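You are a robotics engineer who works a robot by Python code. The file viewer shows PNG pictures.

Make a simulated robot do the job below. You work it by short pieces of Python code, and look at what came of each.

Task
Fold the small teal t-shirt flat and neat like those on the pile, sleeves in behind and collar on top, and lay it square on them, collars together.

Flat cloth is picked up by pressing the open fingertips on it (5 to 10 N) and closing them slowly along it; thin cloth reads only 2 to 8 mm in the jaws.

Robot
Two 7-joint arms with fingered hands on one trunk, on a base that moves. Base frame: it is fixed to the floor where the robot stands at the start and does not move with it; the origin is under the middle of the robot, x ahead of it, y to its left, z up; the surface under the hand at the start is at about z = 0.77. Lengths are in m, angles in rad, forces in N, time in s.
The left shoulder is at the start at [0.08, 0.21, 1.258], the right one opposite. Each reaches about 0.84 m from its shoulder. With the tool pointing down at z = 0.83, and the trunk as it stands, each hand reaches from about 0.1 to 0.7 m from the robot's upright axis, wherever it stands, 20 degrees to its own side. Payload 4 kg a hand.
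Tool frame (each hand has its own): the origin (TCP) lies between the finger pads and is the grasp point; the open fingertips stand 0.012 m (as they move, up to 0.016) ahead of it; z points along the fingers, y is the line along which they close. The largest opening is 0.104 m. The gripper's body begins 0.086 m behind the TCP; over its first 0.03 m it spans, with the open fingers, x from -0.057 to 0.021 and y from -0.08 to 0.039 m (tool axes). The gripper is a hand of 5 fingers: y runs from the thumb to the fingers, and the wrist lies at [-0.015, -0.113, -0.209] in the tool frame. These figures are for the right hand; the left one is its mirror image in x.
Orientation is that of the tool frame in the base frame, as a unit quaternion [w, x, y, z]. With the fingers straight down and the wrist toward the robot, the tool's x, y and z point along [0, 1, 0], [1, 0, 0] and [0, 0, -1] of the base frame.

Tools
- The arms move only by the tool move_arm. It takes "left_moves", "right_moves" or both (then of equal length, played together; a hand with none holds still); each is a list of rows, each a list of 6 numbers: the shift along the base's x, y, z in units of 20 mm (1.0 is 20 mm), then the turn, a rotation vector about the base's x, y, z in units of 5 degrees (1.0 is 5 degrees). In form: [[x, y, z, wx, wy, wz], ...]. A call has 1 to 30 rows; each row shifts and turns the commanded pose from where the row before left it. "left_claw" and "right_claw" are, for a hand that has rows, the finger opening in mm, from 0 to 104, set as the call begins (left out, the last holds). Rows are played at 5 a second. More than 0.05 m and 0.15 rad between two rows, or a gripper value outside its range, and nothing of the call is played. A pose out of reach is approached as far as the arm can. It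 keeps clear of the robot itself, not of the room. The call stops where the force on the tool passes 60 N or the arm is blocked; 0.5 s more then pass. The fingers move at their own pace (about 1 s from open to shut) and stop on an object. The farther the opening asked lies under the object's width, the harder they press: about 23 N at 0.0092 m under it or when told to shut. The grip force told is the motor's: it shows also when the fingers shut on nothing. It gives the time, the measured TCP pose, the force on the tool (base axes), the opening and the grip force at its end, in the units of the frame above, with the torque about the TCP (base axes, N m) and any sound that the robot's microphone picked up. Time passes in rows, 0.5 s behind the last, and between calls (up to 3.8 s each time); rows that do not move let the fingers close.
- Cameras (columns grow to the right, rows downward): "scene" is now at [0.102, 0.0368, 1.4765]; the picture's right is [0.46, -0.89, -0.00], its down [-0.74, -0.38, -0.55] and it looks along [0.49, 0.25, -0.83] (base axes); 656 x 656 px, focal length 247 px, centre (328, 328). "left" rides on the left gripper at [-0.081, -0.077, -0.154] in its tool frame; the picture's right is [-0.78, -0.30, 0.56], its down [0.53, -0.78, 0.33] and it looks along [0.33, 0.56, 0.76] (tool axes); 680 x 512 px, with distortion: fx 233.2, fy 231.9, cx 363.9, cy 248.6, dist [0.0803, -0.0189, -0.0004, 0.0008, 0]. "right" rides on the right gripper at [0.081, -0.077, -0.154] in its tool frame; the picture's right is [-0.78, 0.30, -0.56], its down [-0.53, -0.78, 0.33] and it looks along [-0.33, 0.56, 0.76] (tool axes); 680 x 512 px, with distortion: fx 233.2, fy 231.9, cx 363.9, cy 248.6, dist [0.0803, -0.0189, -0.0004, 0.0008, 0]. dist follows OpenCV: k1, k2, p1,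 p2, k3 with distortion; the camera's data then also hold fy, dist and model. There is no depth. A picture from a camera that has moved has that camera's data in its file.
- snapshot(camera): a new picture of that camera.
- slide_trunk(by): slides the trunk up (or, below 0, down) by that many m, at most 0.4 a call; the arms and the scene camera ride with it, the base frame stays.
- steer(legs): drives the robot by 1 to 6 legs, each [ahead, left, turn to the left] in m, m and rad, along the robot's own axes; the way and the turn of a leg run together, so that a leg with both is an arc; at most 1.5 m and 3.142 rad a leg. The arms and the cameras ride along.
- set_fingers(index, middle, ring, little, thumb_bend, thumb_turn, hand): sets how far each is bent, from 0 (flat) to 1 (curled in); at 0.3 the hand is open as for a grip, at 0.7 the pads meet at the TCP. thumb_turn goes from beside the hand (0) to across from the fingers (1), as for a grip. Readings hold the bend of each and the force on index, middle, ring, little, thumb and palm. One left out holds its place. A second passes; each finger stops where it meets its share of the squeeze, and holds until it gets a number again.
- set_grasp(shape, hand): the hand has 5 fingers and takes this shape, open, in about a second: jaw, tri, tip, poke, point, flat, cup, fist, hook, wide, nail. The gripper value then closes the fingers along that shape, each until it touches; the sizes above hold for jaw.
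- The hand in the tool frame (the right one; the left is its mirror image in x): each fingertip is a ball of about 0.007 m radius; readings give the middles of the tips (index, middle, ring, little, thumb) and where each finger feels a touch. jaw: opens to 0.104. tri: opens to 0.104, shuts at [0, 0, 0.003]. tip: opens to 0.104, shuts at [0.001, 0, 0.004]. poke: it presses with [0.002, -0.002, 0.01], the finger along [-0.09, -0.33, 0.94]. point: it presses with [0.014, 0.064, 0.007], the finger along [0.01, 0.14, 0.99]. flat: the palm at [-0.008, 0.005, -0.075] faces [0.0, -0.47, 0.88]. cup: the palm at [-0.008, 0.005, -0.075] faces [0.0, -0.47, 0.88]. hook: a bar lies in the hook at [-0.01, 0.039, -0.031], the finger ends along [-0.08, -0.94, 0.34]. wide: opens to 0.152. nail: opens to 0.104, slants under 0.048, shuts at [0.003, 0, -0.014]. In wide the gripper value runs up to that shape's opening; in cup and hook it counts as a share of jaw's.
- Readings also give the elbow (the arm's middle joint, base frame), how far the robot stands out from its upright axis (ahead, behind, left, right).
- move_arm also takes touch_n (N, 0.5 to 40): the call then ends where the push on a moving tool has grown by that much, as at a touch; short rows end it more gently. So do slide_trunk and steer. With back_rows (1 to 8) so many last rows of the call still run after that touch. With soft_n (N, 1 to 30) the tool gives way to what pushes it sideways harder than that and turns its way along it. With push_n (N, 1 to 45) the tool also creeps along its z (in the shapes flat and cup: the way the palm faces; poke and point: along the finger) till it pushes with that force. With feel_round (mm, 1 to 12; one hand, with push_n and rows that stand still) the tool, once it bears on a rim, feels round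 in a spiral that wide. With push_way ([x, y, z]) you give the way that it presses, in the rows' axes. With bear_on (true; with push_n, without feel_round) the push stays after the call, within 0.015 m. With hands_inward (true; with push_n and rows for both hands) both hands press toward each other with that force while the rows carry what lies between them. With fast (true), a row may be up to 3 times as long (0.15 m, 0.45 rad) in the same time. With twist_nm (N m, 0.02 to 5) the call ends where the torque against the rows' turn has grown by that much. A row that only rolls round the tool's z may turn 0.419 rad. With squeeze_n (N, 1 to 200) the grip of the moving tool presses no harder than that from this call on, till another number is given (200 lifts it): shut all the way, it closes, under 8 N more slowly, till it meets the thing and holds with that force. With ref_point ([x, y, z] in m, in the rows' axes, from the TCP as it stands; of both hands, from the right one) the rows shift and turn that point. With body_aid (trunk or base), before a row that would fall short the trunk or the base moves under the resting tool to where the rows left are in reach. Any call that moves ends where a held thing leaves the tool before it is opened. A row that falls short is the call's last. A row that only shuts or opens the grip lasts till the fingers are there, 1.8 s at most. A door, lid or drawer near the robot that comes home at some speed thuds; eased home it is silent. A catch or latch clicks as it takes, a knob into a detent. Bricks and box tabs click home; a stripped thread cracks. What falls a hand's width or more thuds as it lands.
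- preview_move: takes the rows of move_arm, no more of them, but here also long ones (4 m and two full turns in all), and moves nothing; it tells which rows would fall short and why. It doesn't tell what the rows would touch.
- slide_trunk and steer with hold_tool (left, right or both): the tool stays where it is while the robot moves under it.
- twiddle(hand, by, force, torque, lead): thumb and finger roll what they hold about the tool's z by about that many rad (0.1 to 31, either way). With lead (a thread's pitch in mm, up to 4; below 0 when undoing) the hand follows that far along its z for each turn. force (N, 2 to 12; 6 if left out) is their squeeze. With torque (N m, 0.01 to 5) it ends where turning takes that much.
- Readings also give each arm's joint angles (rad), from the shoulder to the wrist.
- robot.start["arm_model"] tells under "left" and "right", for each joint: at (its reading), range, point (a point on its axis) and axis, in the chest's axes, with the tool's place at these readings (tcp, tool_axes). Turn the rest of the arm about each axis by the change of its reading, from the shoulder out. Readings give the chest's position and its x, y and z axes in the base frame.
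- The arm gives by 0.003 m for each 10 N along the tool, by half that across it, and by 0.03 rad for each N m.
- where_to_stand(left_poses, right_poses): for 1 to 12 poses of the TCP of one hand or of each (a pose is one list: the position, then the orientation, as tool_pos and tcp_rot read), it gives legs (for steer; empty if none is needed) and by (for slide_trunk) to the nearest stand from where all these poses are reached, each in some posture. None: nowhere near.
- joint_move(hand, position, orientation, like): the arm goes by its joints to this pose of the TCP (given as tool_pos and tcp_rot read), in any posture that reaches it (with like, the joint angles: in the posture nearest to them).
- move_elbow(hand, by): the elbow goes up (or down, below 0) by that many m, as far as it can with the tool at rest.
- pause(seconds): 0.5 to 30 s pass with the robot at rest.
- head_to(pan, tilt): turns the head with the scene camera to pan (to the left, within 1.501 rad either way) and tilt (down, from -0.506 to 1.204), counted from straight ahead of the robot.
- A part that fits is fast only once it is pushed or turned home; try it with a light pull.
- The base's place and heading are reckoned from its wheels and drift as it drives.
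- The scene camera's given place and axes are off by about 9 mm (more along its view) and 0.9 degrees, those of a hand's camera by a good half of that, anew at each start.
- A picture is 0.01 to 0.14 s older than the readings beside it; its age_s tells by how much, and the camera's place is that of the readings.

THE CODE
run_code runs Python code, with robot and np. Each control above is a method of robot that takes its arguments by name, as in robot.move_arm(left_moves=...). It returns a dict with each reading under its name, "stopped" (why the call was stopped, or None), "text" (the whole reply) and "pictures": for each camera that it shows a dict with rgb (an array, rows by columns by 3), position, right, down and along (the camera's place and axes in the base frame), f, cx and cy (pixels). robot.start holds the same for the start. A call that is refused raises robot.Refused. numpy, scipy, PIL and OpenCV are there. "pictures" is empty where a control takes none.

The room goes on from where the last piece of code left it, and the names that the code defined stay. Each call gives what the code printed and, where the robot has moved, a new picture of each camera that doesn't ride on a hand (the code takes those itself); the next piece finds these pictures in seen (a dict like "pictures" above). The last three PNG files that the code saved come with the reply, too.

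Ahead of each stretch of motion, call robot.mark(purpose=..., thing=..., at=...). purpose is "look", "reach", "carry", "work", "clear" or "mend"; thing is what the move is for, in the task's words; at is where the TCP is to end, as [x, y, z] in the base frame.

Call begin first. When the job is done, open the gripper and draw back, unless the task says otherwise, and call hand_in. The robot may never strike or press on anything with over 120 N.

Request:
begin()

```text
The code runs in /workdir/runs/start0.
time: 0.0
left_tool_pos: [0.2972, 0.3559, 0.9843]
left_tcp_rot: [0.0, 0.707, 0.707, 0.0]
left_force: [-0.2, 0.6, 0.8]
left_moment: [-0.01, 0.02, 0.03]
left_gripper_width: 0.1039
left_finger_force: 0.0
left_shape: jaw
left_bend: [0.3, 0.3, 0.3, 0.3, 0.3, 0.97]
left_finger forces: [0.0, 0.1, 0.1, 0.0, 0.0, 0.0]
left_fingertips: [[-0.0063, 0.0583, 0.0032], [0.0113, 0.0588, 0.0041], [0.028, 0.0599, -0.0003], [0.0427, 0.0571, -0.0195], [-0.0002, -0.0593, 0.0022]]
left_joint angles: [0.763, 0.082, 0.251, 2.334, 0.567, -1.972, -0.672]
left_elbow: [0.0865, 0.2103, 0.9572]
right_tool_pos: [0.5058, -0.0263, 1.0279]
right_tcp_rot: [-0.001, 0.707, 0.707, -0.001]
right_force: [-0.4, 0.1, -0.3]
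right_moment: [0.05, 0.0, 0.04]
right_gripper_width: 0.1034
right_finger_force: 0.2
right_shape: jaw
right_bend: [0.3, 0.3, 0.3, 0.3, 0.3, 0.97]
right_finger forces: [0.1, 0.0, 0.1, 0.1, 0.0, 0.1]
right_fingertips: [[0.0058, 0.0578, 0.0029], [-0.0109, 0.0591, 0.0046], [-0.0278, 0.0593, -0.0001], [-0.0424, 0.0568, -0.0191], [-0.0008, -0.0585, 0.0015]]
right_joint angles: [-0.396, 0.644, -0.127, 1.747, -0.236, -1.808, 0.398]
right_elbow: [0.2321, -0.1502, 1.0061]
trunk travel left (down, up): [-0.633, 0.207]
robot x, y, heading: [0.0009, 0.0028, 0.003]
stands out: [0.583, 0.27, 0.42, 0.294]
chest position: [0.0023, 0.0009, 1.2591]
chest axes: [[1.0, 0.0, -0.0019], [0.0, 1.0, -0.0008], [0.0019, 0.0008, 1.0]]
head pan, tilt: [0.476, 0.983]
at 0 s; pictures: scene
```

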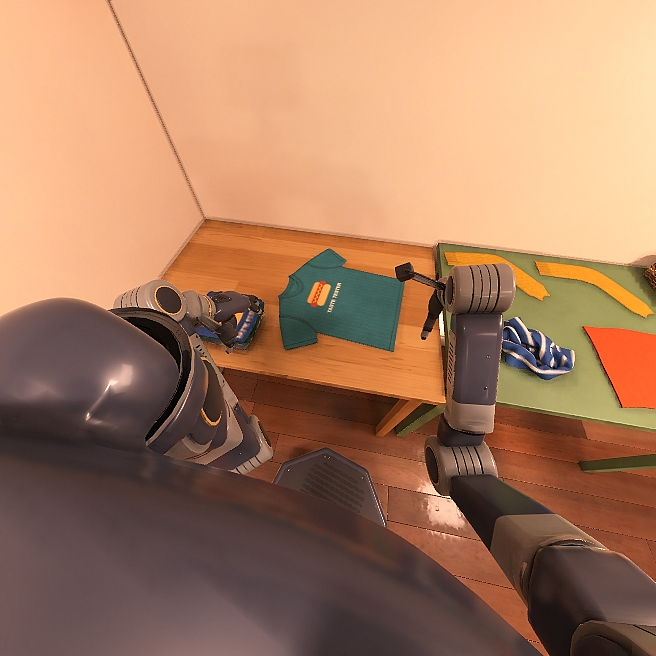

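```python
from PIL import Image
import cv2, json
print(robot.start.keys())
P={}
for c in ['scene','left','right']:
    r=robot.snapshot(camera=c)
    p=r['pictures'][c]
    P[c]=p
    print(c,{k:v for k,v in p.items() if k!='rgb'})
def up(img,box,s,name):
    x0,y0,x1,y1=box
    im=cv2.resize(img[y0:y1,x0:x1],None,fx=s,fy=s,interpolation=cv2.INTER_CUBIC)
    Image.fromarray(im).save(name)
up(P['scene']['rgb'],(150,200,470,420),4,'s.png')
up(P['left']['rgb'],(0,0,680,512),1.6,'l.png')
up(P['right']['rgb'],(0,0,680,512),1.6,'r.png')
print(robot.start['arm_model'])
```

```text
dict_keys(['stopped', 'text', 'time', 'left_tool_pos', 'left_tcp_rot', 'left_force', 'left_moment', 'left_gripper_width', 'left_finger_force', 'left_shape', 'left_bend', 'left_finger forces', 'left_fingertips', 'left_joint angles', 'left_elbow', 'right_tool_pos', 'right_tcp_rot', 'right_force', 'right_moment', 'right_gripper_width', 'right_finger_force', 'right_shape', 'right_bend', 'right_finger forces', 'right_fingertips', 'right_joint angles', 'right_elbow', 'trunk travel left (down, up)', 'robot x, y, heading', 'stands out', 'chest position', 'chest axes', 'head pan, tilt', 'pictures', 'arm_model'])
scene {'position': array([0.102 , 0.0368, 1.4765]), 'right': array([ 4.583e-01, -8.888e-01, -2.000e-04]), 'down': array([-0.7401, -0.3815, -0.5538]), 'along': array([ 0.4921,  0.2539, -0.8327]), 'f': 247.4, 'cx': 328.0, 'cy': 328.0, 'age_s': 0.1}
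left {'position': array([0.2183, 0.2744, 1.1386]), 'right': array([-0.2961, -0.7769, -0.5556]), 'down': array([-0.7773,  0.534 , -0.3326]), 'along': array([ 0.5552,  0.3334, -0.762 ]), 'f': 233.2, 'cx': 363.9, 'cy': 248.6, 'fy': 231.9, 'dist': array([ 0.0803, -0.0189, -0.0004,  0.0008,  0.    ]), 'model': 'radial', 'age_s': 0.083}
right {'position': array([0.4309, 0.0549, 1.1822]), 'right': array([ 0.2975, -0.7745,  0.5583]), 'down': array([-0.7768, -0.5362, -0.3301]), 'along': array([ 0.555 , -0.3354, -0.7612]), 'f': 233.2, 'cx': 363.9, 'cy': 248.6, 'fy': 231.9, 'dist': array([ 0.0803, -0.0189, -0.0004,  0.0008,  0.    ]), 'model': 'radial', 'age_s': 0.082}
{'left': {'at': [0.76184, 0.08186, 0.25203, 2.33438, 0.56758, -1.97292, -0.67143], 'range': [[-1.8675, 1.8675], [-1.15192, 2.16421], [-2.56563, 2.56563], [0.03491, 2.56563], [-2.86234, 2.86234], [-2.00713, 2.00713], [-3.00197, 3.00197]], 'point': [[0.0775, 0.209, 0.0704], [0.0776, 0.209, 0.0004], [0.0831, 0.2142, -0.0893], [0.0854, 0.2093, -0.3002], [0.1097, 0.2517, -0.2151], [0.1786, 0.3683, -0.0626], [0.2209, 0.3684, -0.1184]], 'axis': [[-0.0019, -0.0008, 1.0], [0.6903, -0.7235, 0.0007], [-0.0611, -0.0573, 0.9965], [0.8482, -0.5292, 0.0216], [-0.3378, -0.5719, -0.7475], [0.4959, -0.7832, 0.3751], [-0.604, -0.0007, 0.797]], 'slides': [False, False, False, False, False, False, False], 'tcp': [0.2927, 0.3535, -0.2716], 'tool_axes': [[-0.0001, 1.0, 0.0008], [1.0, 0.0001, 0.0027], [0.0027, 0.0008, -1.0]]}, 'right': {'at': [-0.39706, 0.64385, -0.12793, 1.74777, -0.23597, -1.80746, 0.39741], 'range': [[-1.8675, 1.8675], [-1.15192, 2.16421], [-2.56563, 2.56563], [0.03491, 2.56563], [-2.86234, 2.86234], [-2.00713, 2.00713], [-3.00197, 3.00197]], 'point': [[0.0775, -0.211, 0.0701], [0.0776, -0.211, 0.0001], [0.1276, -0.19, -0.0718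], [0.2305, -0.1496, -0.2514], [0.2722, -0.1196, -0.1679], [0.3891, -0.0428, -0.0194], [0.4313, -0.0428, -0.0752]], 'axis': [[0.0019, 0.0008, -1.0], [0.3867, -0.9222, 0.0], [0.555, 0.2327, -0.7986], [0.4775, -0.8753, 0.0768], [0.5728, 0.3764, 0.7282], [0.3085, -0.922, 0.2339], [0.6039, -0.0001, -0.797]], 'slides': [False, False, False, False, False, False, False], 'tcp': [0.5031, -0.0278, -0.2283], 'tool_axes': [[-0.0001, 1.0, -0.0002], [1.0, 0.0001, 0.0027], [0.0027, -0.0002, -1.0]]}}
at 0 s; pictures: s.png, l.png, r.png
```

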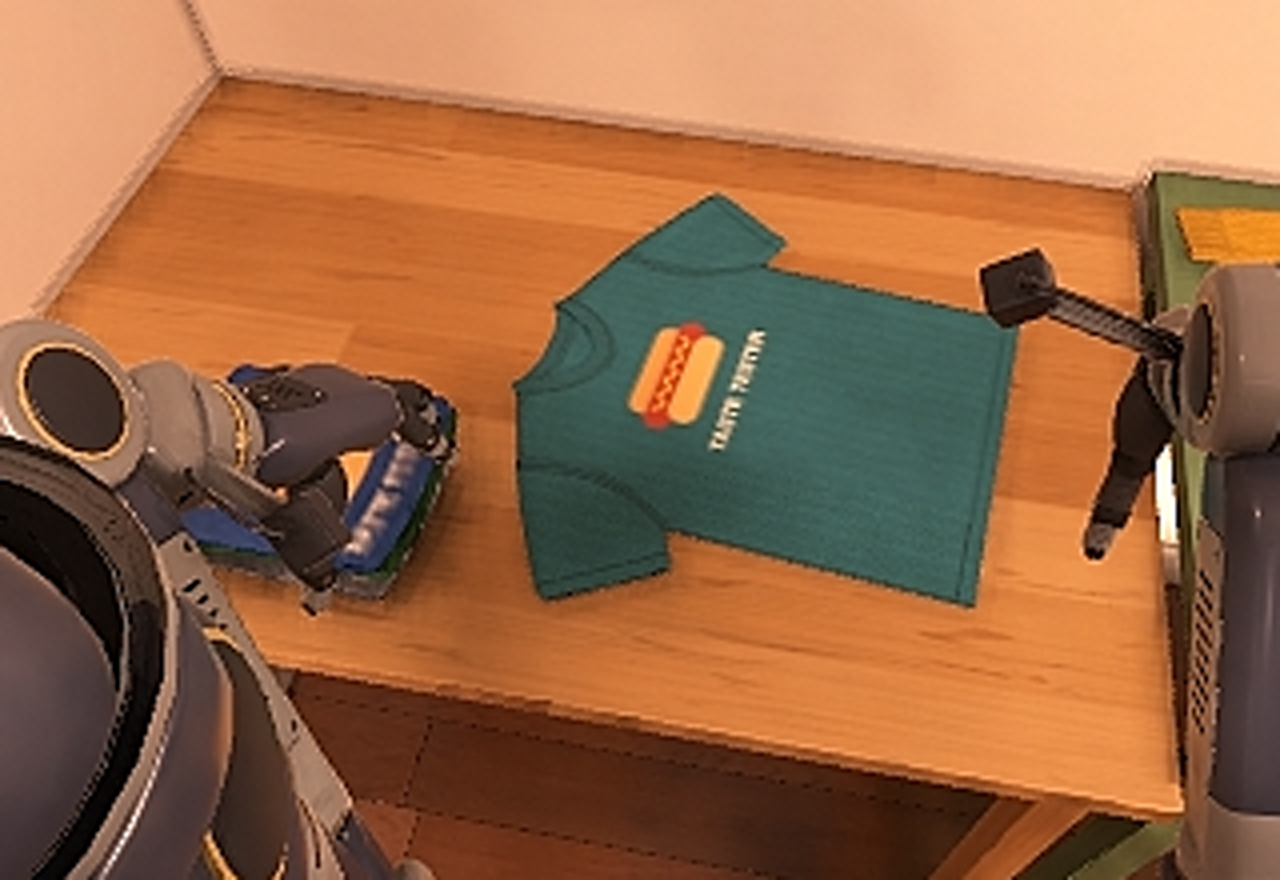

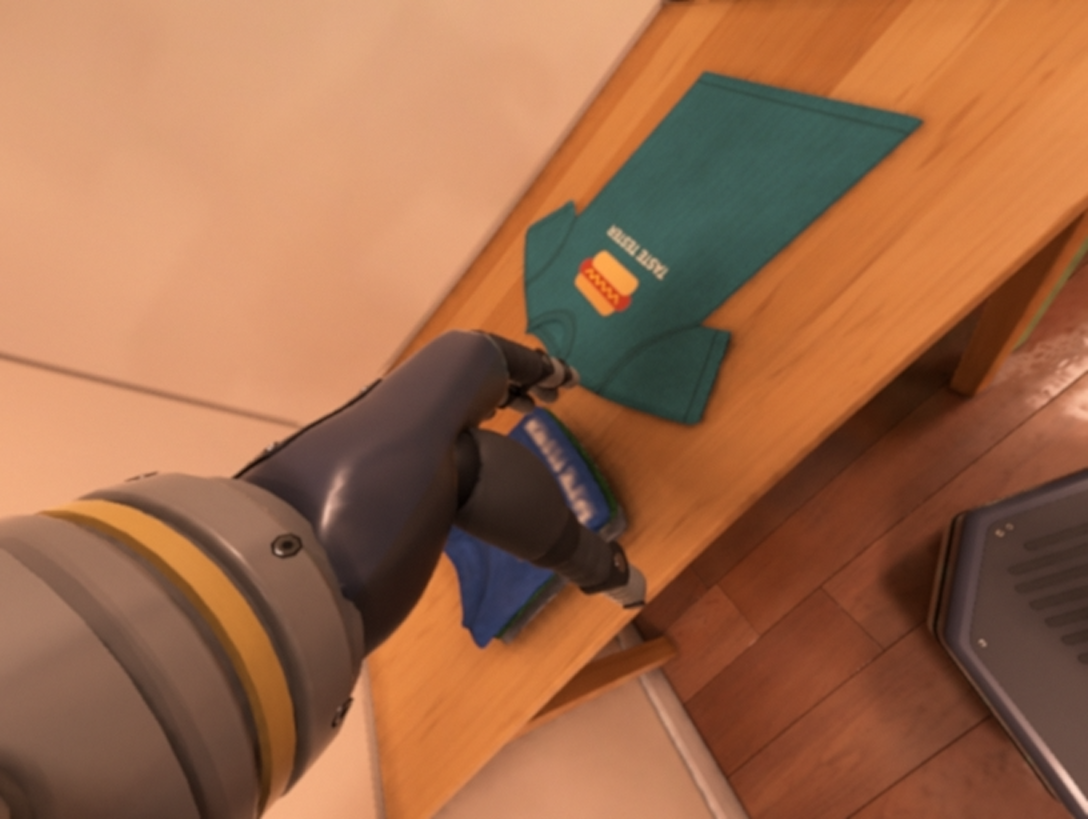

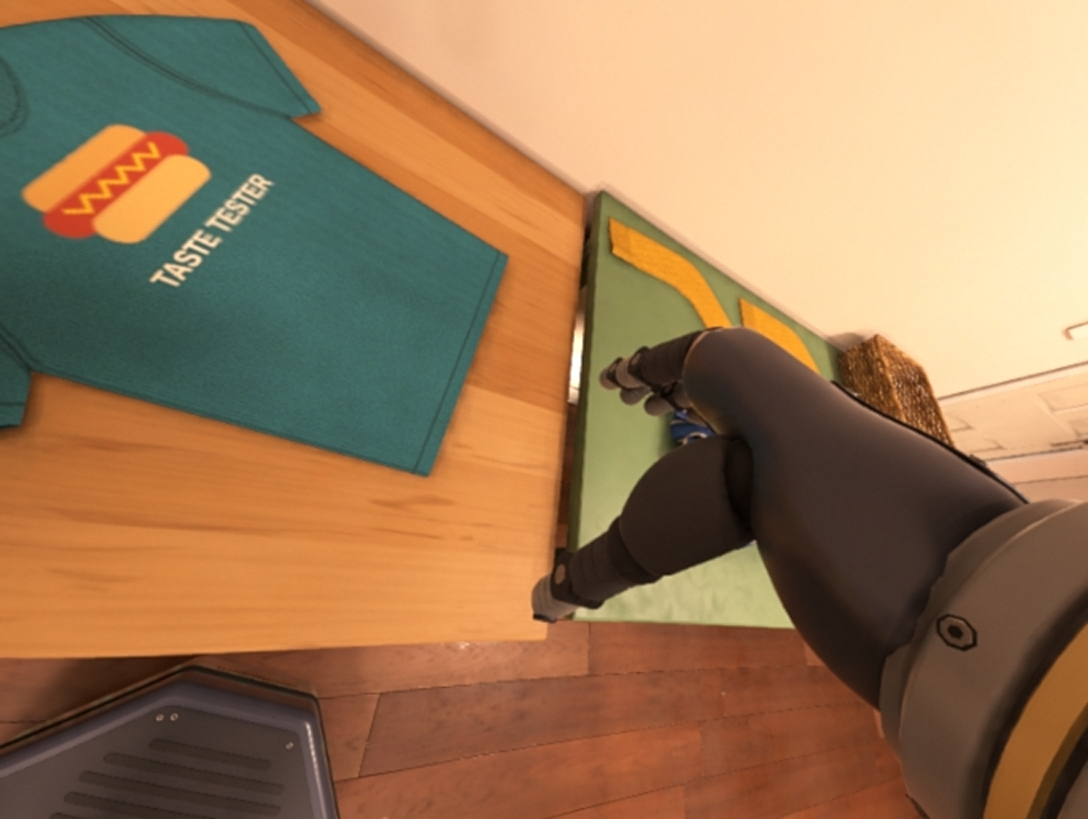

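```python
def proj(p,X):
    X=np.asarray(X,float); d=X-p['position']
    x=d@p['right']; y=d@p['down']; z=d@p['along']
    z=np.where(z<1e-3,1e-3,z)
    a=x/z; b=y/z
    if 'dist' in p:
        k1,k2,p1,p2,k3=p['dist']; r2=a*a+b*b
        r2c=np.minimum(r2,4.0)
        f=1+k1*r2c+k2*r2c**2+k3*r2c**3
        a,b=a*f+2*p1*a*b+p2*(r2+2*a*a), b*f+p1*(r2+2*b*b)+2*p2*a*b
    return np.stack([p['cx']+p['f']*a,p['cy']+p.get('fy',p['f'])*b],-1)
def ray(p,uv):
    u,v=uv
    a=(u-p['cx'])/p['f']; b=(v-p['cy'])/p.get('fy',p['f'])
    if 'dist' in p:
        K=np.array([[p['f'],0,p['cx']],[0,p['fy'],p['cy']],[0,0,1]])
        a,b=cv2.undistortPointsIter(np.array([[[u,v]]],float),K,np.array(p['dist']),None,None,(3,100,1e-9))[0,0]
    d=a*p['right']+b*p['down']+p['along']
    return d/np.linalg.norm(d)
def hit(p,uv,z):
    d=ray(p,uv); t=(z-p['position'][2])/d[2]; return p['position']+t*d
def tri(*obs):
    A=np.zeros((3,3)); b=np.zeros(3)
    for p,uv in obs:
        d=ray(p,uv); M=np.eye(3)-np.outer(d,d); A+=M; b+=M@p['position']
    X=np.linalg.solve(A,b)
    return X,[float(np.linalg.norm(np.cross(X-p['position'],ray(p,uv)))) for p,uv in obs]
def ortho(p,z,xr=(0.15,0.95),yr=(-0.1,0.95),res=0.001,name=None,grid=0.05,pts=None):
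    xs=np.arange(xr[1],xr[0],-res); ys=np.arange(yr[1],yr[0],-res)
    Xg,Yg=np.meshgrid(xs,ys,indexing='ij')
    uv=proj(p,np.stack([Xg,Yg,np.full_like(Xg,z)],-1)).astype(np.float32)
    im=cv2.remap(p['rgb'],uv[...,0],uv[...,1],cv2.INTER_CUBIC)
    raw=im.copy()
    if grid:
        ov=im.copy()
        for x in np.arange(np.ceil(xr[0]/grid)*grid,xr[1],grid):
            r=int(round((xr[1]-x)/res)); cv2.line(ov,(0,r),(im.shape[1],r),(255,255,255),1)
            cv2.putText(im,'%.2f'%x,(2,r-2),0,0.4,(0,0,0),1);cv2.putText(ov,'%.2f'%x,(2,r-2),0,0.4,(0,0,0),1)
        for y in np.arange(np.ceil(yr[0]/grid)*grid,yr[1],grid):
            c=int(round((yr[1]-y)/res)); cv2.line(ov,(c,0),(c,im.shape[0]),(255,255,255),1)
            cv2.putText(im,'%.2f'%y,(c+2,12),0,0.4,(0,0,0),1);cv2.putText(ov,'%.2f'%y,(c+2,12),0,0.4,(0,0,0),1)
        im=cv2.addWeighted(im,0.75,ov,0.25,0)
    if pts is not None:
        for q in pts:
            cv2.circle(im,(int(round((yr[1]-q[1])/res)),int(round((xr[1]-q[0])/res))),3,(255,0,255),-1)
    if name: Image.fromarray(im).save(name)
    return raw
for c in P: ortho(P[c],0.77,name='o_%s.png'%c)
S=lambda u,v:(150+(u+.5)/4-.5,200+(v+.5)/4-.5)
H=lambda u,v:((u+.5)/1.6-.5,(v+.5)/1.6-.5)
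print(tri((P['scene'],S(975,605)),(P['left'],H(923,121)),(P['right'],H(429,476))))
print(tri((P['left'],H(704,72)),(P['right'],H(508,256))))
print(tri((P['scene'],S(786,243)),(P['left'],H(573,201)),(P['right'],H(321,111))))
print(tri((P['scene'],S(669,571)),(P['left'],H(731,333)),(P['right'],H(22,425))))
```

```text
(array([0.53682688, 0.01336975, 0.76678423]), [0.010639102894604058, 0.004138382700089691, 0.010511424999939211])
(array([0.88894282, 0.06457859, 0.74581938]), [0.0029823186242156656, 0.0029823186242155957])
(array([0.87006895, 0.33246478, 0.75587476]), [0.013392886652426897, 0.008553378925089894, 0.006385070824379024])
(array([0.45433289, 0.25169914, 0.76138404]), [0.009322329852565267, 0.003479692864665729, 0.006155058570538545])
at 0 s; pictures: o_scene.png, o_left.png, o_right.png
```

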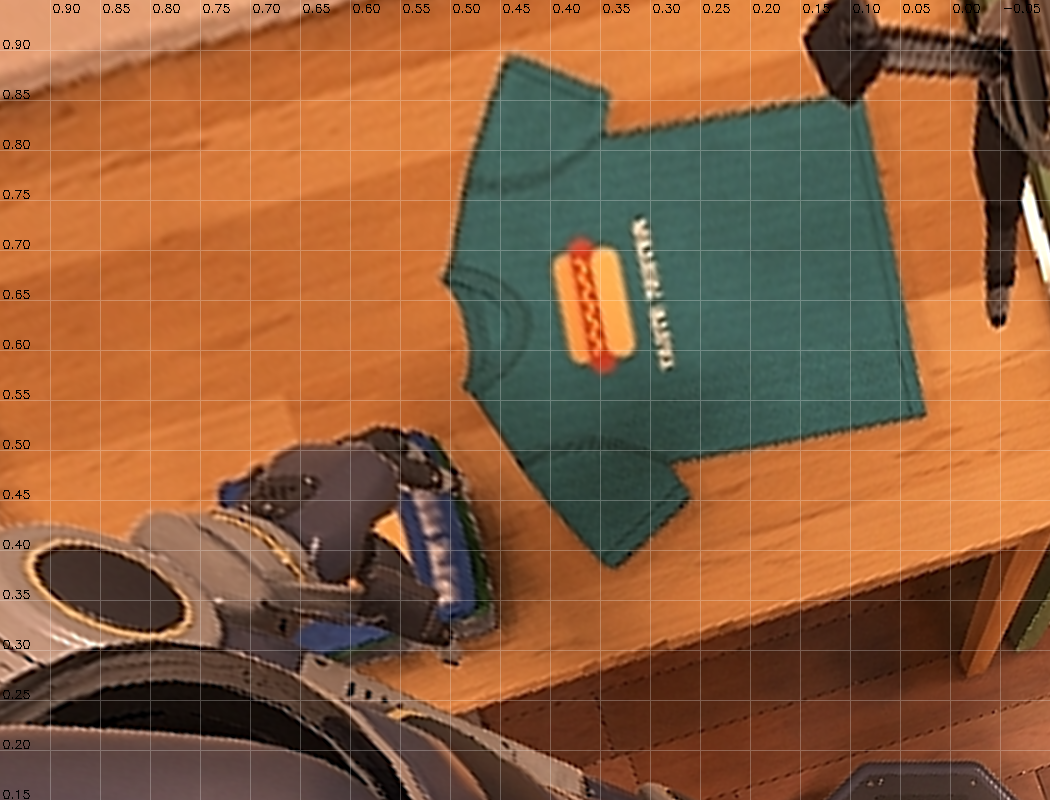

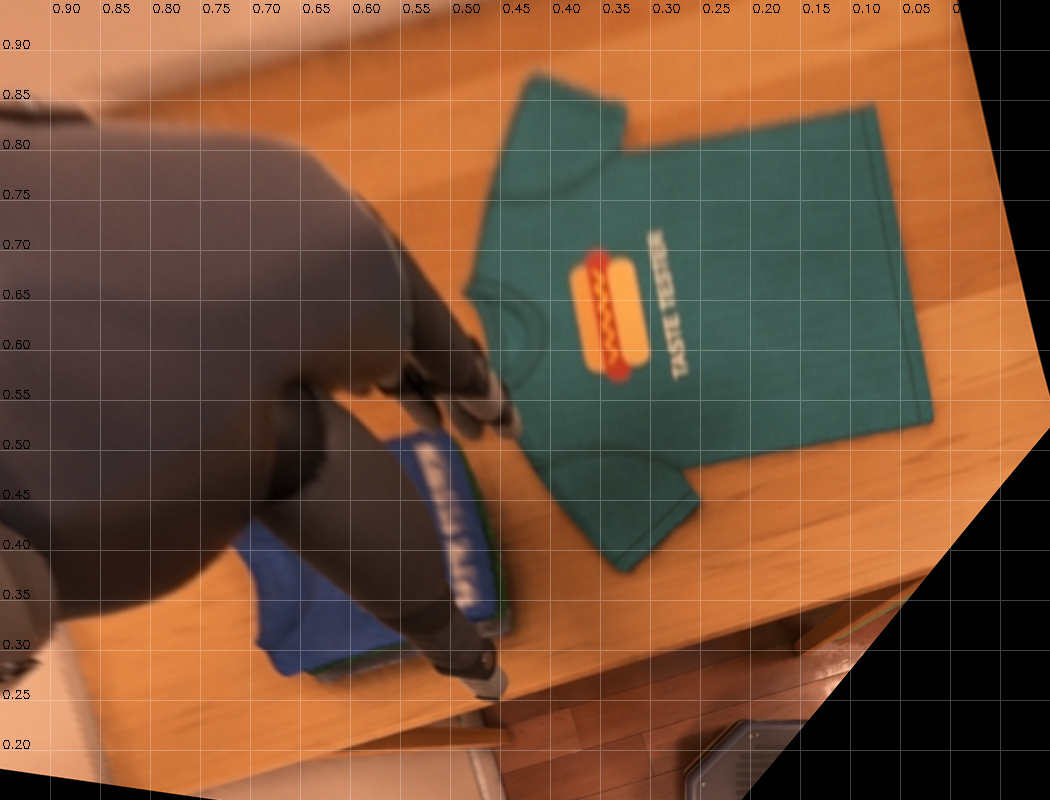

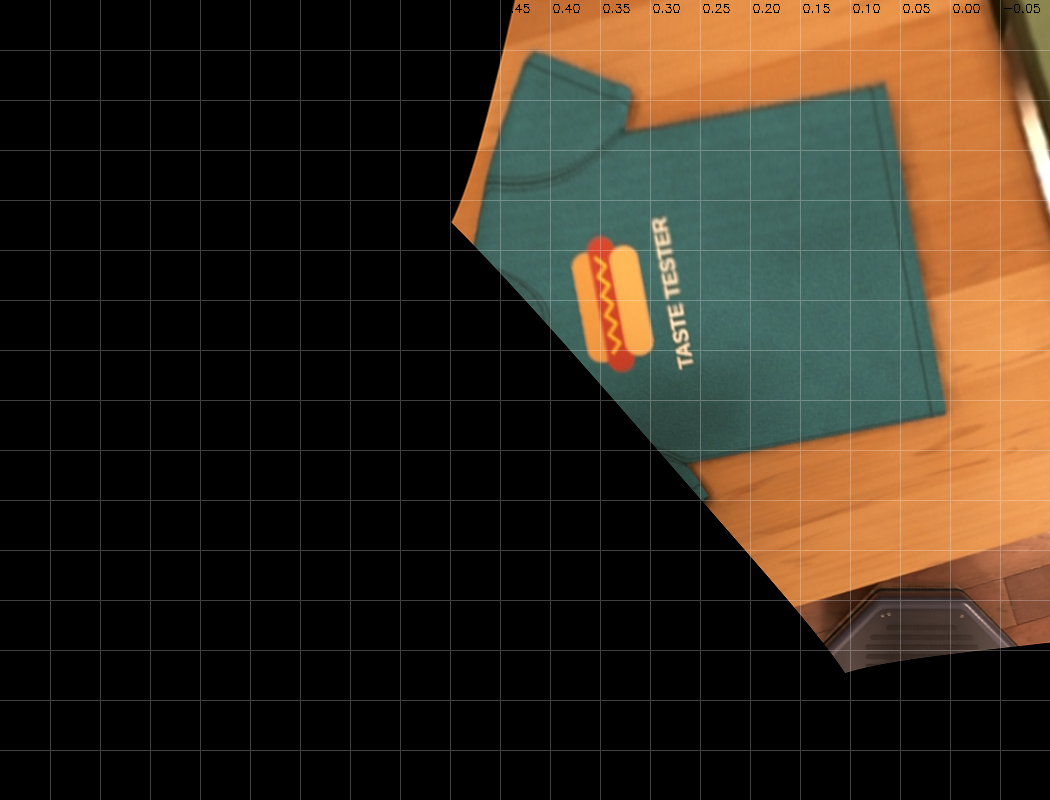

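```python
from scipy.spatial.transform import Rotation as Rot
from scipy.optimize import least_squares
AM=robot.start['arm_model']
def fk(hand,q):
    m=AM[hand]; R=np.eye(3); t=np.zeros(3); pts=[]
    for i in range(7):
        p=np.array(m['point'][i]); a=np.array(m['axis'][i]); a=a/np.linalg.norm(a)
        pts.append(R@p+t)
        Ri=Rot.from_rotvec(a*(q[i]-m['at'][i])).as_matrix()
        t=R@(p-Ri@p)+t; R=R@Ri
    return R@np.array(m['tcp'])+t, R@np.array(m['tool_axes']).T, np.array(pts)
def Rz(a): return Rot.from_rotvec([0,0,a]).as_matrix()
R0=np.array([[0,1,0],[1,0,0],[0,0,-1.]]).T
def Rtool(yaw,tilt=0,roll=0):
    # yaw: heading of tool y (deg); tilt>0: fingers lean toward tool y ; roll about heading
    return Rz(np.radians(yaw))@Rot.from_rotvec([np.radians(roll),0,0]).as_matrix()@Rot.from_rotvec([0,-np.radians(tilt),0]).as_matrix()@R0
def quat(R):
    x,y,z,w=Rot.from_matrix(R).as_quat(); return [w,x,y,z]
def q2R(q): return Rot.from_quat([q[1],q[2],q[3],q[0]]).as_matrix()
def ik(hand,pos,R,base,q0=None,w=0.002):
    bx,by,bh,cz=base
    Rb=Rz(bh); c=np.array([bx,by,cz])
    pl=Rb.T@(np.array(pos)-c); Rl=Rb.T@R
    rg=np.array(AM[hand]['range']); q0=np.array(AM[hand]['at'] if q0 is None else q0)
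    def f(q):
        p,Rr,_=fk(hand,q)
        return np.r_[p-pl,0.2*Rot.from_matrix(Rr@Rl.T).as_rotvec(),w*(q-q0)]
    s=least_squares(f,np.clip(q0,rg[:,0]+.031,rg[:,1]-.031),bounds=(rg[:,0]+.03,rg[:,1]-.03))
    p,Rr,pts=fk(hand,s.x)
    return s.x,np.linalg.norm(s.fun[:6]),pts@Rb.T+c
print(fk('left',AM['left']['at'])[1].round(2))
ortho(P['scene'],0.0,xr=(-0.2,1.2),yr=(-0.7,1.2),res=0.002,grid=0.1,name='floor.png')
ortho(P['left'],0.0,xr=(-0.2,1.2),yr=(-0.7,1.2),res=0.002,grid=0.1,name='floor_l.png')
print('base corner',tri((P['scene'],(326,448)),(P['right'],H(190,667))), tri((P['scene'],(367,470)),(P['right'],H(316,693))))
print('leg foot',hit(P['scene'],(380,435),0),hit(P['left'],H(965,393),0),hit(P['left'],H(672,655),0))
print('table corners',hit(P['scene'],S(1181,811),.77),hit(P['right'],H(547,638),.77),hit(P['scene'],S(222,77),.77),hit(P['scene'],S(1135,190),.77),hit(P['scene'],S(50,315),.77))
print('pile',tri((P['scene'],S(368,568)),(P['left'],H(598,530))),tri((P['scene'],S(445,400)),(P['left'],H(540,410))))
```

```text
[[-0.  1.  0.]
 [ 1.  0.  0.]
 [ 0.  0. -1.]]
base corner (array([0.25671523, 0.11132018, 0.17203314]), [0.015586889267053494, 0.0155868892670535]) (array([ 0.2625125 , -0.09220493,  0.17202051]), [0.009958416122776415, 0.009958416122776391])
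leg foot [ 0.471499   -0.09802366  0.        ] [ 0.46350405 -0.09844984  0.        ] [0.18422288 0.79722409 0.        ]
table corners [ 0.44568596 -0.16163578  0.77      ] [ 0.4466196  -0.18766143  0.77      ] [0.81162283 1.0738791  0.77      ] [1.10930563 0.03684983 0.77      ] [0.42835566 0.94390478 0.77      ]
pile (array([0.29747837, 0.40992347, 0.88609412]), [0.004103027477861473, 0.004103027477861497]) (array([0.48233972, 0.48539909, 0.81765339]), [0.011148929397947503, 0.011148929397947547])
at 0 s; pictures: floor.png, floor_l.png
```

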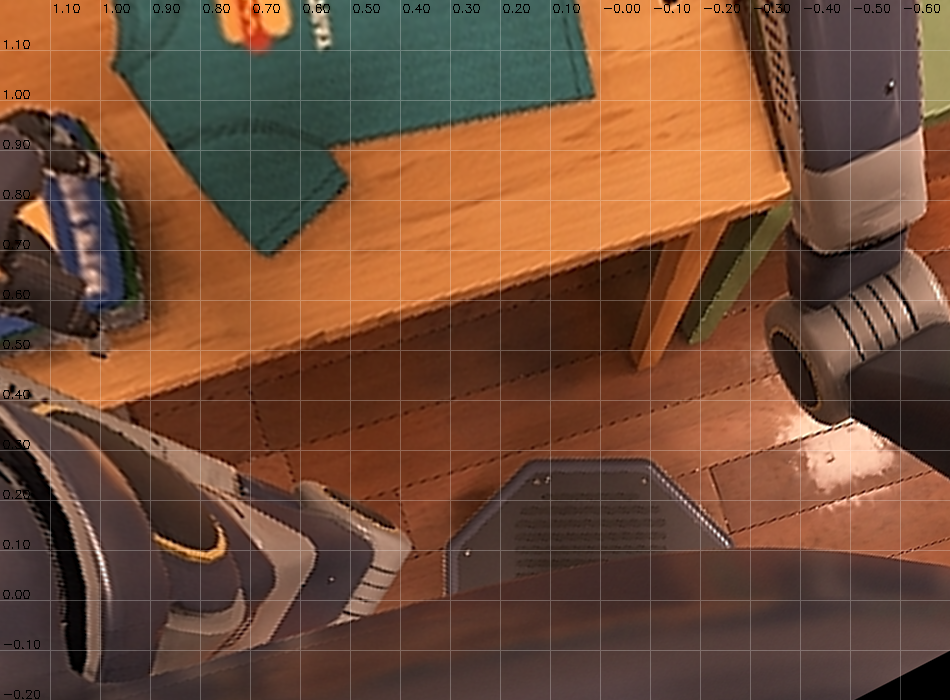

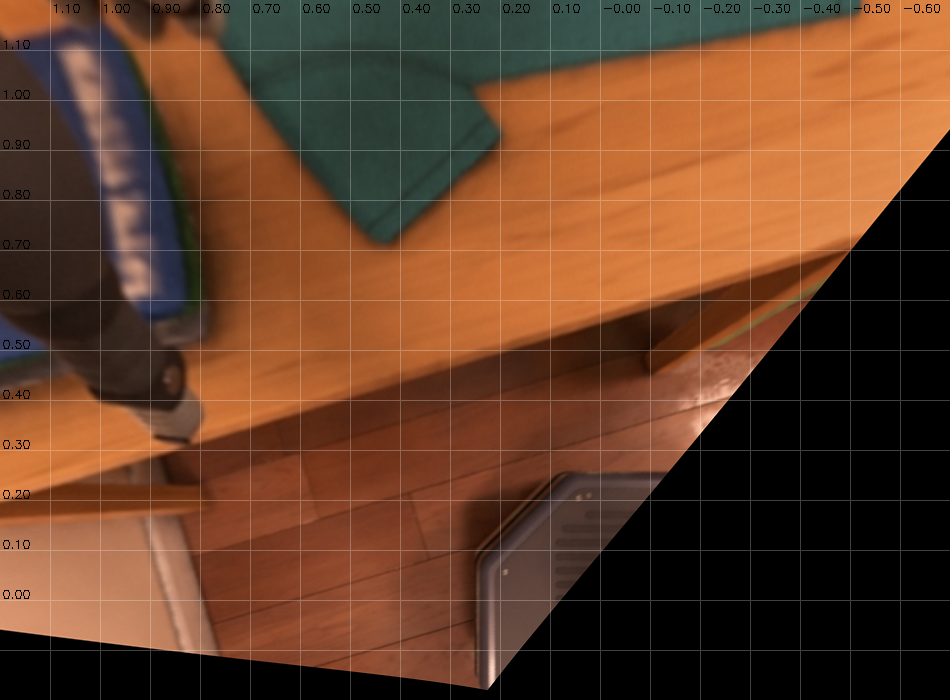

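```python
np.set_printoptions(precision=3,suppress=True,linewidth=160)
for cz in (1.259,1.33):
  print('cz',cz)
  for hand,s in (('left',1),('right',-1)):
    q=None
    for pos,tilt in [((0.486,.195,0.785),0),((0.47,.195,0.98),15),((0.45,.195,1.16),30),((0.66,.195,0.95),30),((0.42,.195,0.79),35)]:
        q,e,pts=ik(hand,(pos[0],s*pos[1],pos[2]),Rtool(0,tilt),(0,0,0,cz),q)
        print(hand,pos,'%.4f'%e,q,'elbow',pts[3])
# phase 3 in table frame (n,t)
for base in [(0.124,0.128,0,1.3),(0.124,0.2,0.3,1.3),(0.124,0.1,0.6,1.3)]:
  print(base)
  for hand,yaw,dn in (('left',-90,-.07),('left',90,-.07),('left',-90,.07),('right',90,.07),('right',90,-.07)):
    q=None
    out=[]
    for pos in [(0.6,0.1,0.79),(0.57,0.3,1.07),(0.54,0.55,1.05),(0.54,0.33,0.84)]:
        q,e,pts=ik(hand,(pos[0]+dn,pos[1],pos[2]),Rtool(yaw,0),base,q)
        out.append('%.3f el%s'%(e,pts[3]))
    print(hand,yaw,dn,out)
```

```text
cz 1.259
left (0.486, 0.195, 0.785) 0.0001 [ 0.22   0.054 -0.229  1.569  0.007 -0.977  0.01 ] elbow [0.074 0.213 0.959]
left (0.47, 0.195, 0.98) 0.0000 [ 0.223  0.062 -0.226  2.143  0.007 -1.298  0.011] elbow [0.076 0.214 0.959]
left (0.45, 0.195, 1.16) 0.0000 [ 0.184  0.508 -0.188  2.431  0.055 -1.761  0.087] elbow [0.204 0.236 0.988]
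left (0.66, 0.195, 0.95) 0.0000 [ 0.157  0.395 -0.21   1.452 -0.004 -0.674  0.092] elbow [0.174 0.229 0.975]
left (0.42, 0.195, 0.79) 0.0000 [ 0.01  -0.468 -0.002  1.617 -0.072  0.106  0.069] elbow [-0.075  0.208  1.   ]
right (0.486, 0.195, 0.785) 0.0000 [-0.117  0.053  0.121  1.569 -0.005 -0.978 -0.004] elbow [ 0.074 -0.209  0.958]
right (0.47, 0.195, 0.98) 0.0000 [-0.119  0.063  0.119  2.143 -0.005 -1.299 -0.005] elbow [ 0.077 -0.208  0.958]
right (0.45, 0.195, 1.16) 0.0000 [-0.099  0.504  0.099  2.431 -0.031 -1.764 -0.045] elbow [ 0.205 -0.196  0.987]
right (0.66, 0.195, 0.95) 0.0000 [-0.084  0.392  0.111  1.453  0.    -0.675 -0.047] elbow [ 0.174 -0.2    0.974]
right (0.42, 0.195, 0.79) 0.0000 [-0.003 -0.468 -0.001  1.618  0.036  0.104 -0.036] elbow [-0.075 -0.211  1.   ]
cz 1.33
left (0.486, 0.195, 0.785) 0.0001 [ 0.209  0.053 -0.219  1.332  0.006 -0.74   0.012] elbow [0.074 0.213 1.03 ]
left (0.47, 0.195, 0.98) 0.0000 [ 0.218 -0.096 -0.201  2.004  0.004 -1.004 -0.028] elbow [0.03  0.203 1.034]
left (0.45, 0.195, 1.16) 0.0000 [ 0.205  0.098 -0.206  2.416  0.009 -1.344  0.017] elbow [0.087 0.215 1.03 ]
left (0.66, 0.195, 0.95) 0.0000 [ 0.14   0.34  -0.193  1.279 -0.029 -0.448  0.102] elbow [0.159 0.225 1.041]
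left (0.42, 0.195, 0.79) 0.0000 [ 0.068 -0.364 -0.029  1.303 -0.113  0.317  0.086] elbow [-0.047  0.201  1.057]
right (0.486, 0.195, 0.785) 0.0001 [-0.111  0.053  0.116  1.333 -0.004 -0.742 -0.004] elbow [ 0.074 -0.209  1.029]
right (0.47, 0.195, 0.98) 0.0000 [-0.117 -0.093  0.106  2.005 -0.004 -1.006  0.016] elbow [ 0.03  -0.214  1.033]
right (0.45, 0.195, 1.16) 0.0000 [-0.11   0.099  0.108  2.416 -0.007 -1.346 -0.008] elbow [ 0.088 -0.207  1.03 ]
right (0.66, 0.195, 0.95) 0.0000 [-0.075  0.338  0.102  1.279  0.013 -0.449 -0.052] elbow [ 0.159 -0.203  1.041]
right (0.42, 0.195, 0.79) 0.0000 [-0.033 -0.364  0.013  1.304  0.059  0.315 -0.046] elbow [-0.047 -0.215  1.057]
(0.124, 0.128, 0, 1.3)
left -90 -0.07 ['0.000 el[0.27  0.336 1.008]', '0.000 el[0.315 0.491 1.068]', '0.000 el[0.208 0.603 1.16 ]', '0.000 el[0.19  0.502 1.049]']
left 90 -0.07 ['0.000 el[0.331 0.218 1.057]', '0.000 el[0.259 0.131 1.089]', '0.000 el[0.359 0.223 1.071]', '0.000 el[0.186 0.342 1.   ]']
left -90 0.07 ['0.000 el[0.405 0.282 1.086]', '0.000 el[0.41  0.432 1.106]', '0.000 el[0.351 0.568 1.179]', '0.000 el[0.326 0.471 1.061]']
right 90 0.07 ['0.000 el[ 0.395 -0.041  1.074]', '0.000 el[0.415 0.062 1.147]', '0.051 el[0.384 0.15  1.244]', '0.000 el[0.377 0.055 1.098]']
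right 90 -0.07 ['0.000 el[ 0.25  -0.073  1.004]', '0.000 el[0.359 0.034 1.072]', '0.000 el[0.348 0.17  1.23 ]', '0.000 el[ 0.283 -0.005  1.022]']
(0.124, 0.2, 0.3, 1.3)
left -90 -0.07 ['0.000 el[0.289 0.363 1.048]', '0.000 el[0.315 0.484 1.066]', '0.000 el[0.219 0.649 1.12 ]', '0.000 el[0.2   0.538 1.03 ]']
left 90 -0.07 ['0.034 el[0.309 0.24  1.135]', '0.000 el[0.223 0.189 1.132]', '0.000 el[0.278 0.266 1.087]', '0.000 el[0.157 0.255 1.052]']
left -90 0.07 ['0.044 el[0.365 0.325 1.131]', '0.000 el[0.389 0.397 1.14 ]', '0.000 el[0.353 0.579 1.163]', '0.000 el[0.327 0.475 1.074]']
right 90 0.07 ['0.000 el[0.389 0.029 1.028]', '0.000 el[0.44 0.12 1.08]', '0.000 el[0.434 0.225 1.163]', '0.000 el[0.354 0.089 1.023]']
right 90 -0.07 ['0.000 el[0.247 0.026 1.   ]', '0.000 el[0.383 0.079 1.031]', '0.000 el[0.399 0.197 1.099]', '0.000 el[0.262 0.021 0.999]']
(0.124, 0.1, 0.6, 1.3)
left -90 -0.07 ['0.000 el[0.261 0.282 1.071]', '0.000 el[0.269 0.432 1.107]', '0.000 el[0.213 0.556 1.189]', '0.000 el[0.185 0.462 1.064]']
left 90 -0.07 ['0.021 el[0.277 0.178 1.132]', '0.000 el[0.24  0.162 1.106]', '0.000 el[0.278 0.262 1.09 ]', '0.000 el[0.155 0.22  1.029]']
left -90 0.07 ['0.066 el[0.316 0.264 1.135]', '0.000 el[0.362 0.359 1.241]', '0.037 el[0.323 0.473 1.255]', '0.016 el[0.326 0.371 1.151]']
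right 90 0.07 ['0.000 el[ 0.385 -0.004  1.011]', '0.000 el[0.456 0.097 1.072]', '0.000 el[0.456 0.201 1.179]', '0.000 el[0.378 0.048 1.019]']
right 90 -0.07 ['0.000 el[ 0.248 -0.058  1.007]', '0.000 el[0.38  0.083 1.031]', '0.000 el[0.384 0.193 1.114]', '0.000 el[ 0.308 -0.021  1.   ]']
at 0 s; pictures: none, as the robot has not moved
```

```python
robot.mark(purpose="reach",thing="teal t-shirt",at=[0.53,0.44,0.95])
r=robot.steer(legs=[[0.092,0.215,0.285]])
print(r['text'])
r=robot.head_to(pan=0.05,tilt=0.95)
print(r['text'])
def snaps(cs=('scene','left','right')):
    return {c:robot.snapshot(camera=c)['pictures'][c] for c in cs}
P1=snaps()
up(P1['scene']['rgb'],(130,180,530,460),3,'s.png')
up(P1['left']['rgb'],(0,0,680,512),1.6,'l.png')
up(P1['right']['rgb'],(0,0,680,512),1.6,'r.png')
```

```text
time: 2.2
left_tool_pos: [0.2438, 0.6522, 0.985]
left_tcp_rot: [0.0, 0.598, 0.801, -0.003]
left_force: [-0.3, 1.0, -0.2]
left_moment: [-0.01, 0.0, 0.0]
left_gripper_width: 0.1039
left_finger_force: 0.1
left_shape: jaw
left_bend: [0.3, 0.3, 0.3, 0.3, 0.3, 0.97]
left_finger forces: [0.0, 0.0, 0.0, 0.0, 0.0, 0.0]
left_fingertips: [[-0.0063, 0.0583, 0.0032], [0.0113, 0.0588, 0.0041], [0.028, 0.0599, -0.0003], [0.0427, 0.0571, -0.0195], [-0.0002, -0.0593, 0.0022]]
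left_joint angles: [0.763, 0.084, 0.251, 2.332, 0.567, -1.974, -0.672]
left_elbow: [0.0861, 0.4534, 0.9553]
right_tool_pos: [0.5536, 0.3453, 1.027]
right_tcp_rot: [0.0, 0.598, 0.801, -0.002]
right_force: [1.0, 0.0, -0.5]
right_moment: [0.0, 0.03, -0.03]
right_gripper_width: 0.1034
right_finger_force: 0.1
right_shape: jaw
right_bend: [0.3, 0.3, 0.3, 0.3, 0.3, 0.97]
right_finger forces: [0.0, 0.0, 0.0, 0.0, 0.1, 0.0]
right_fingertips: [[0.0058, 0.0578, 0.0029], [-0.0109, 0.0591, 0.0046], [-0.0278, 0.0593, -0.0001], [-0.0424, 0.0568, -0.0191], [-0.0008, -0.0585, 0.0015]]
right_joint angles: [-0.398, 0.646, -0.127, 1.745, -0.236, -1.808, 0.396]
right_elbow: [0.3254, 0.1506, 1.0091]
trunk travel left (down, up): [-0.633, 0.207]
robot x, y, heading: [0.0653, 0.227, 0.284]
stands out: [0.584, 0.27, 0.422, 0.292]
chest position: [0.0626, 0.229, 1.2578]
chest axes: [[0.9588, 0.284, -0.0024], [-0.284, 0.9588, -0.002], [0.0018, 0.0026, 1.0]]
head pan, tilt: [0.476, 0.983]
time: 3.5
left_tool_pos: [0.2438, 0.6511, 0.9855]
left_tcp_rot: [0.0, 0.598, 0.801, -0.002]
left_force: [0.2, 0.1, 0.1]
left_moment: [0.01, 0.01, 0.01]
left_gripper_width: 0.1039
left_finger_force: 0.1
left_shape: jaw
left_bend: [0.3, 0.3, 0.3, 0.3, 0.3, 0.97]
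left_finger forces: [0.1, 0.1, 0.0, 0.1, 0.0, 0.1]
left_fingertips: [[-0.0063, 0.0583, 0.0032], [0.0113, 0.0588, 0.0041], [0.028, 0.0599, -0.0003], [0.0427, 0.0571, -0.0195], [-0.0002, -0.0593, 0.0022]]
left_joint angles: [0.763, 0.084, 0.251, 2.334, 0.567, -1.974, -0.672]
left_elbow: [0.0858, 0.4504, 0.9587]
right_tool_pos: [0.5545, 0.3436, 1.0281]
right_tcp_rot: [0.0, 0.598, 0.801, -0.001]
right_force: [0.0, -0.1, 0.0]
right_moment: [-0.02, -0.02, -0.02]
right_gripper_width: 0.1034
right_finger_force: 0.0
right_shape: jaw
right_bend: [0.3, 0.3, 0.3, 0.3, 0.3, 0.97]
right_finger forces: [0.0, 0.1, 0.0, 0.1, 0.0, 0.1]
right_fingertips: [[0.0058, 0.0578, 0.0029], [-0.0109, 0.0591, 0.0046], [-0.0278, 0.0593, -0.0001], [-0.0424, 0.0568, -0.0191], [-0.0008, -0.0585, 0.0015]]
right_joint angles: [-0.396, 0.644, -0.127, 1.747, -0.236, -1.808, 0.396]
right_elbow: [0.3254, 0.1506, 1.0091]
trunk travel left (down, up): [-0.633, 0.207]
robot x, y, heading: [0.0653, 0.227, 0.284]
stands out: [0.583, 0.27, 0.42, 0.294]
chest position: [0.0619, 0.2274, 1.2584]
chest axes: [[0.9589, 0.2839, -0.0019], [-0.2839, 0.9589, -0.0008], [0.0016, 0.0013, 1.0]]
head pan, tilt: [0.052, 0.951]
at 3 s; pictures: scene, s.png, l.png, r.png
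```

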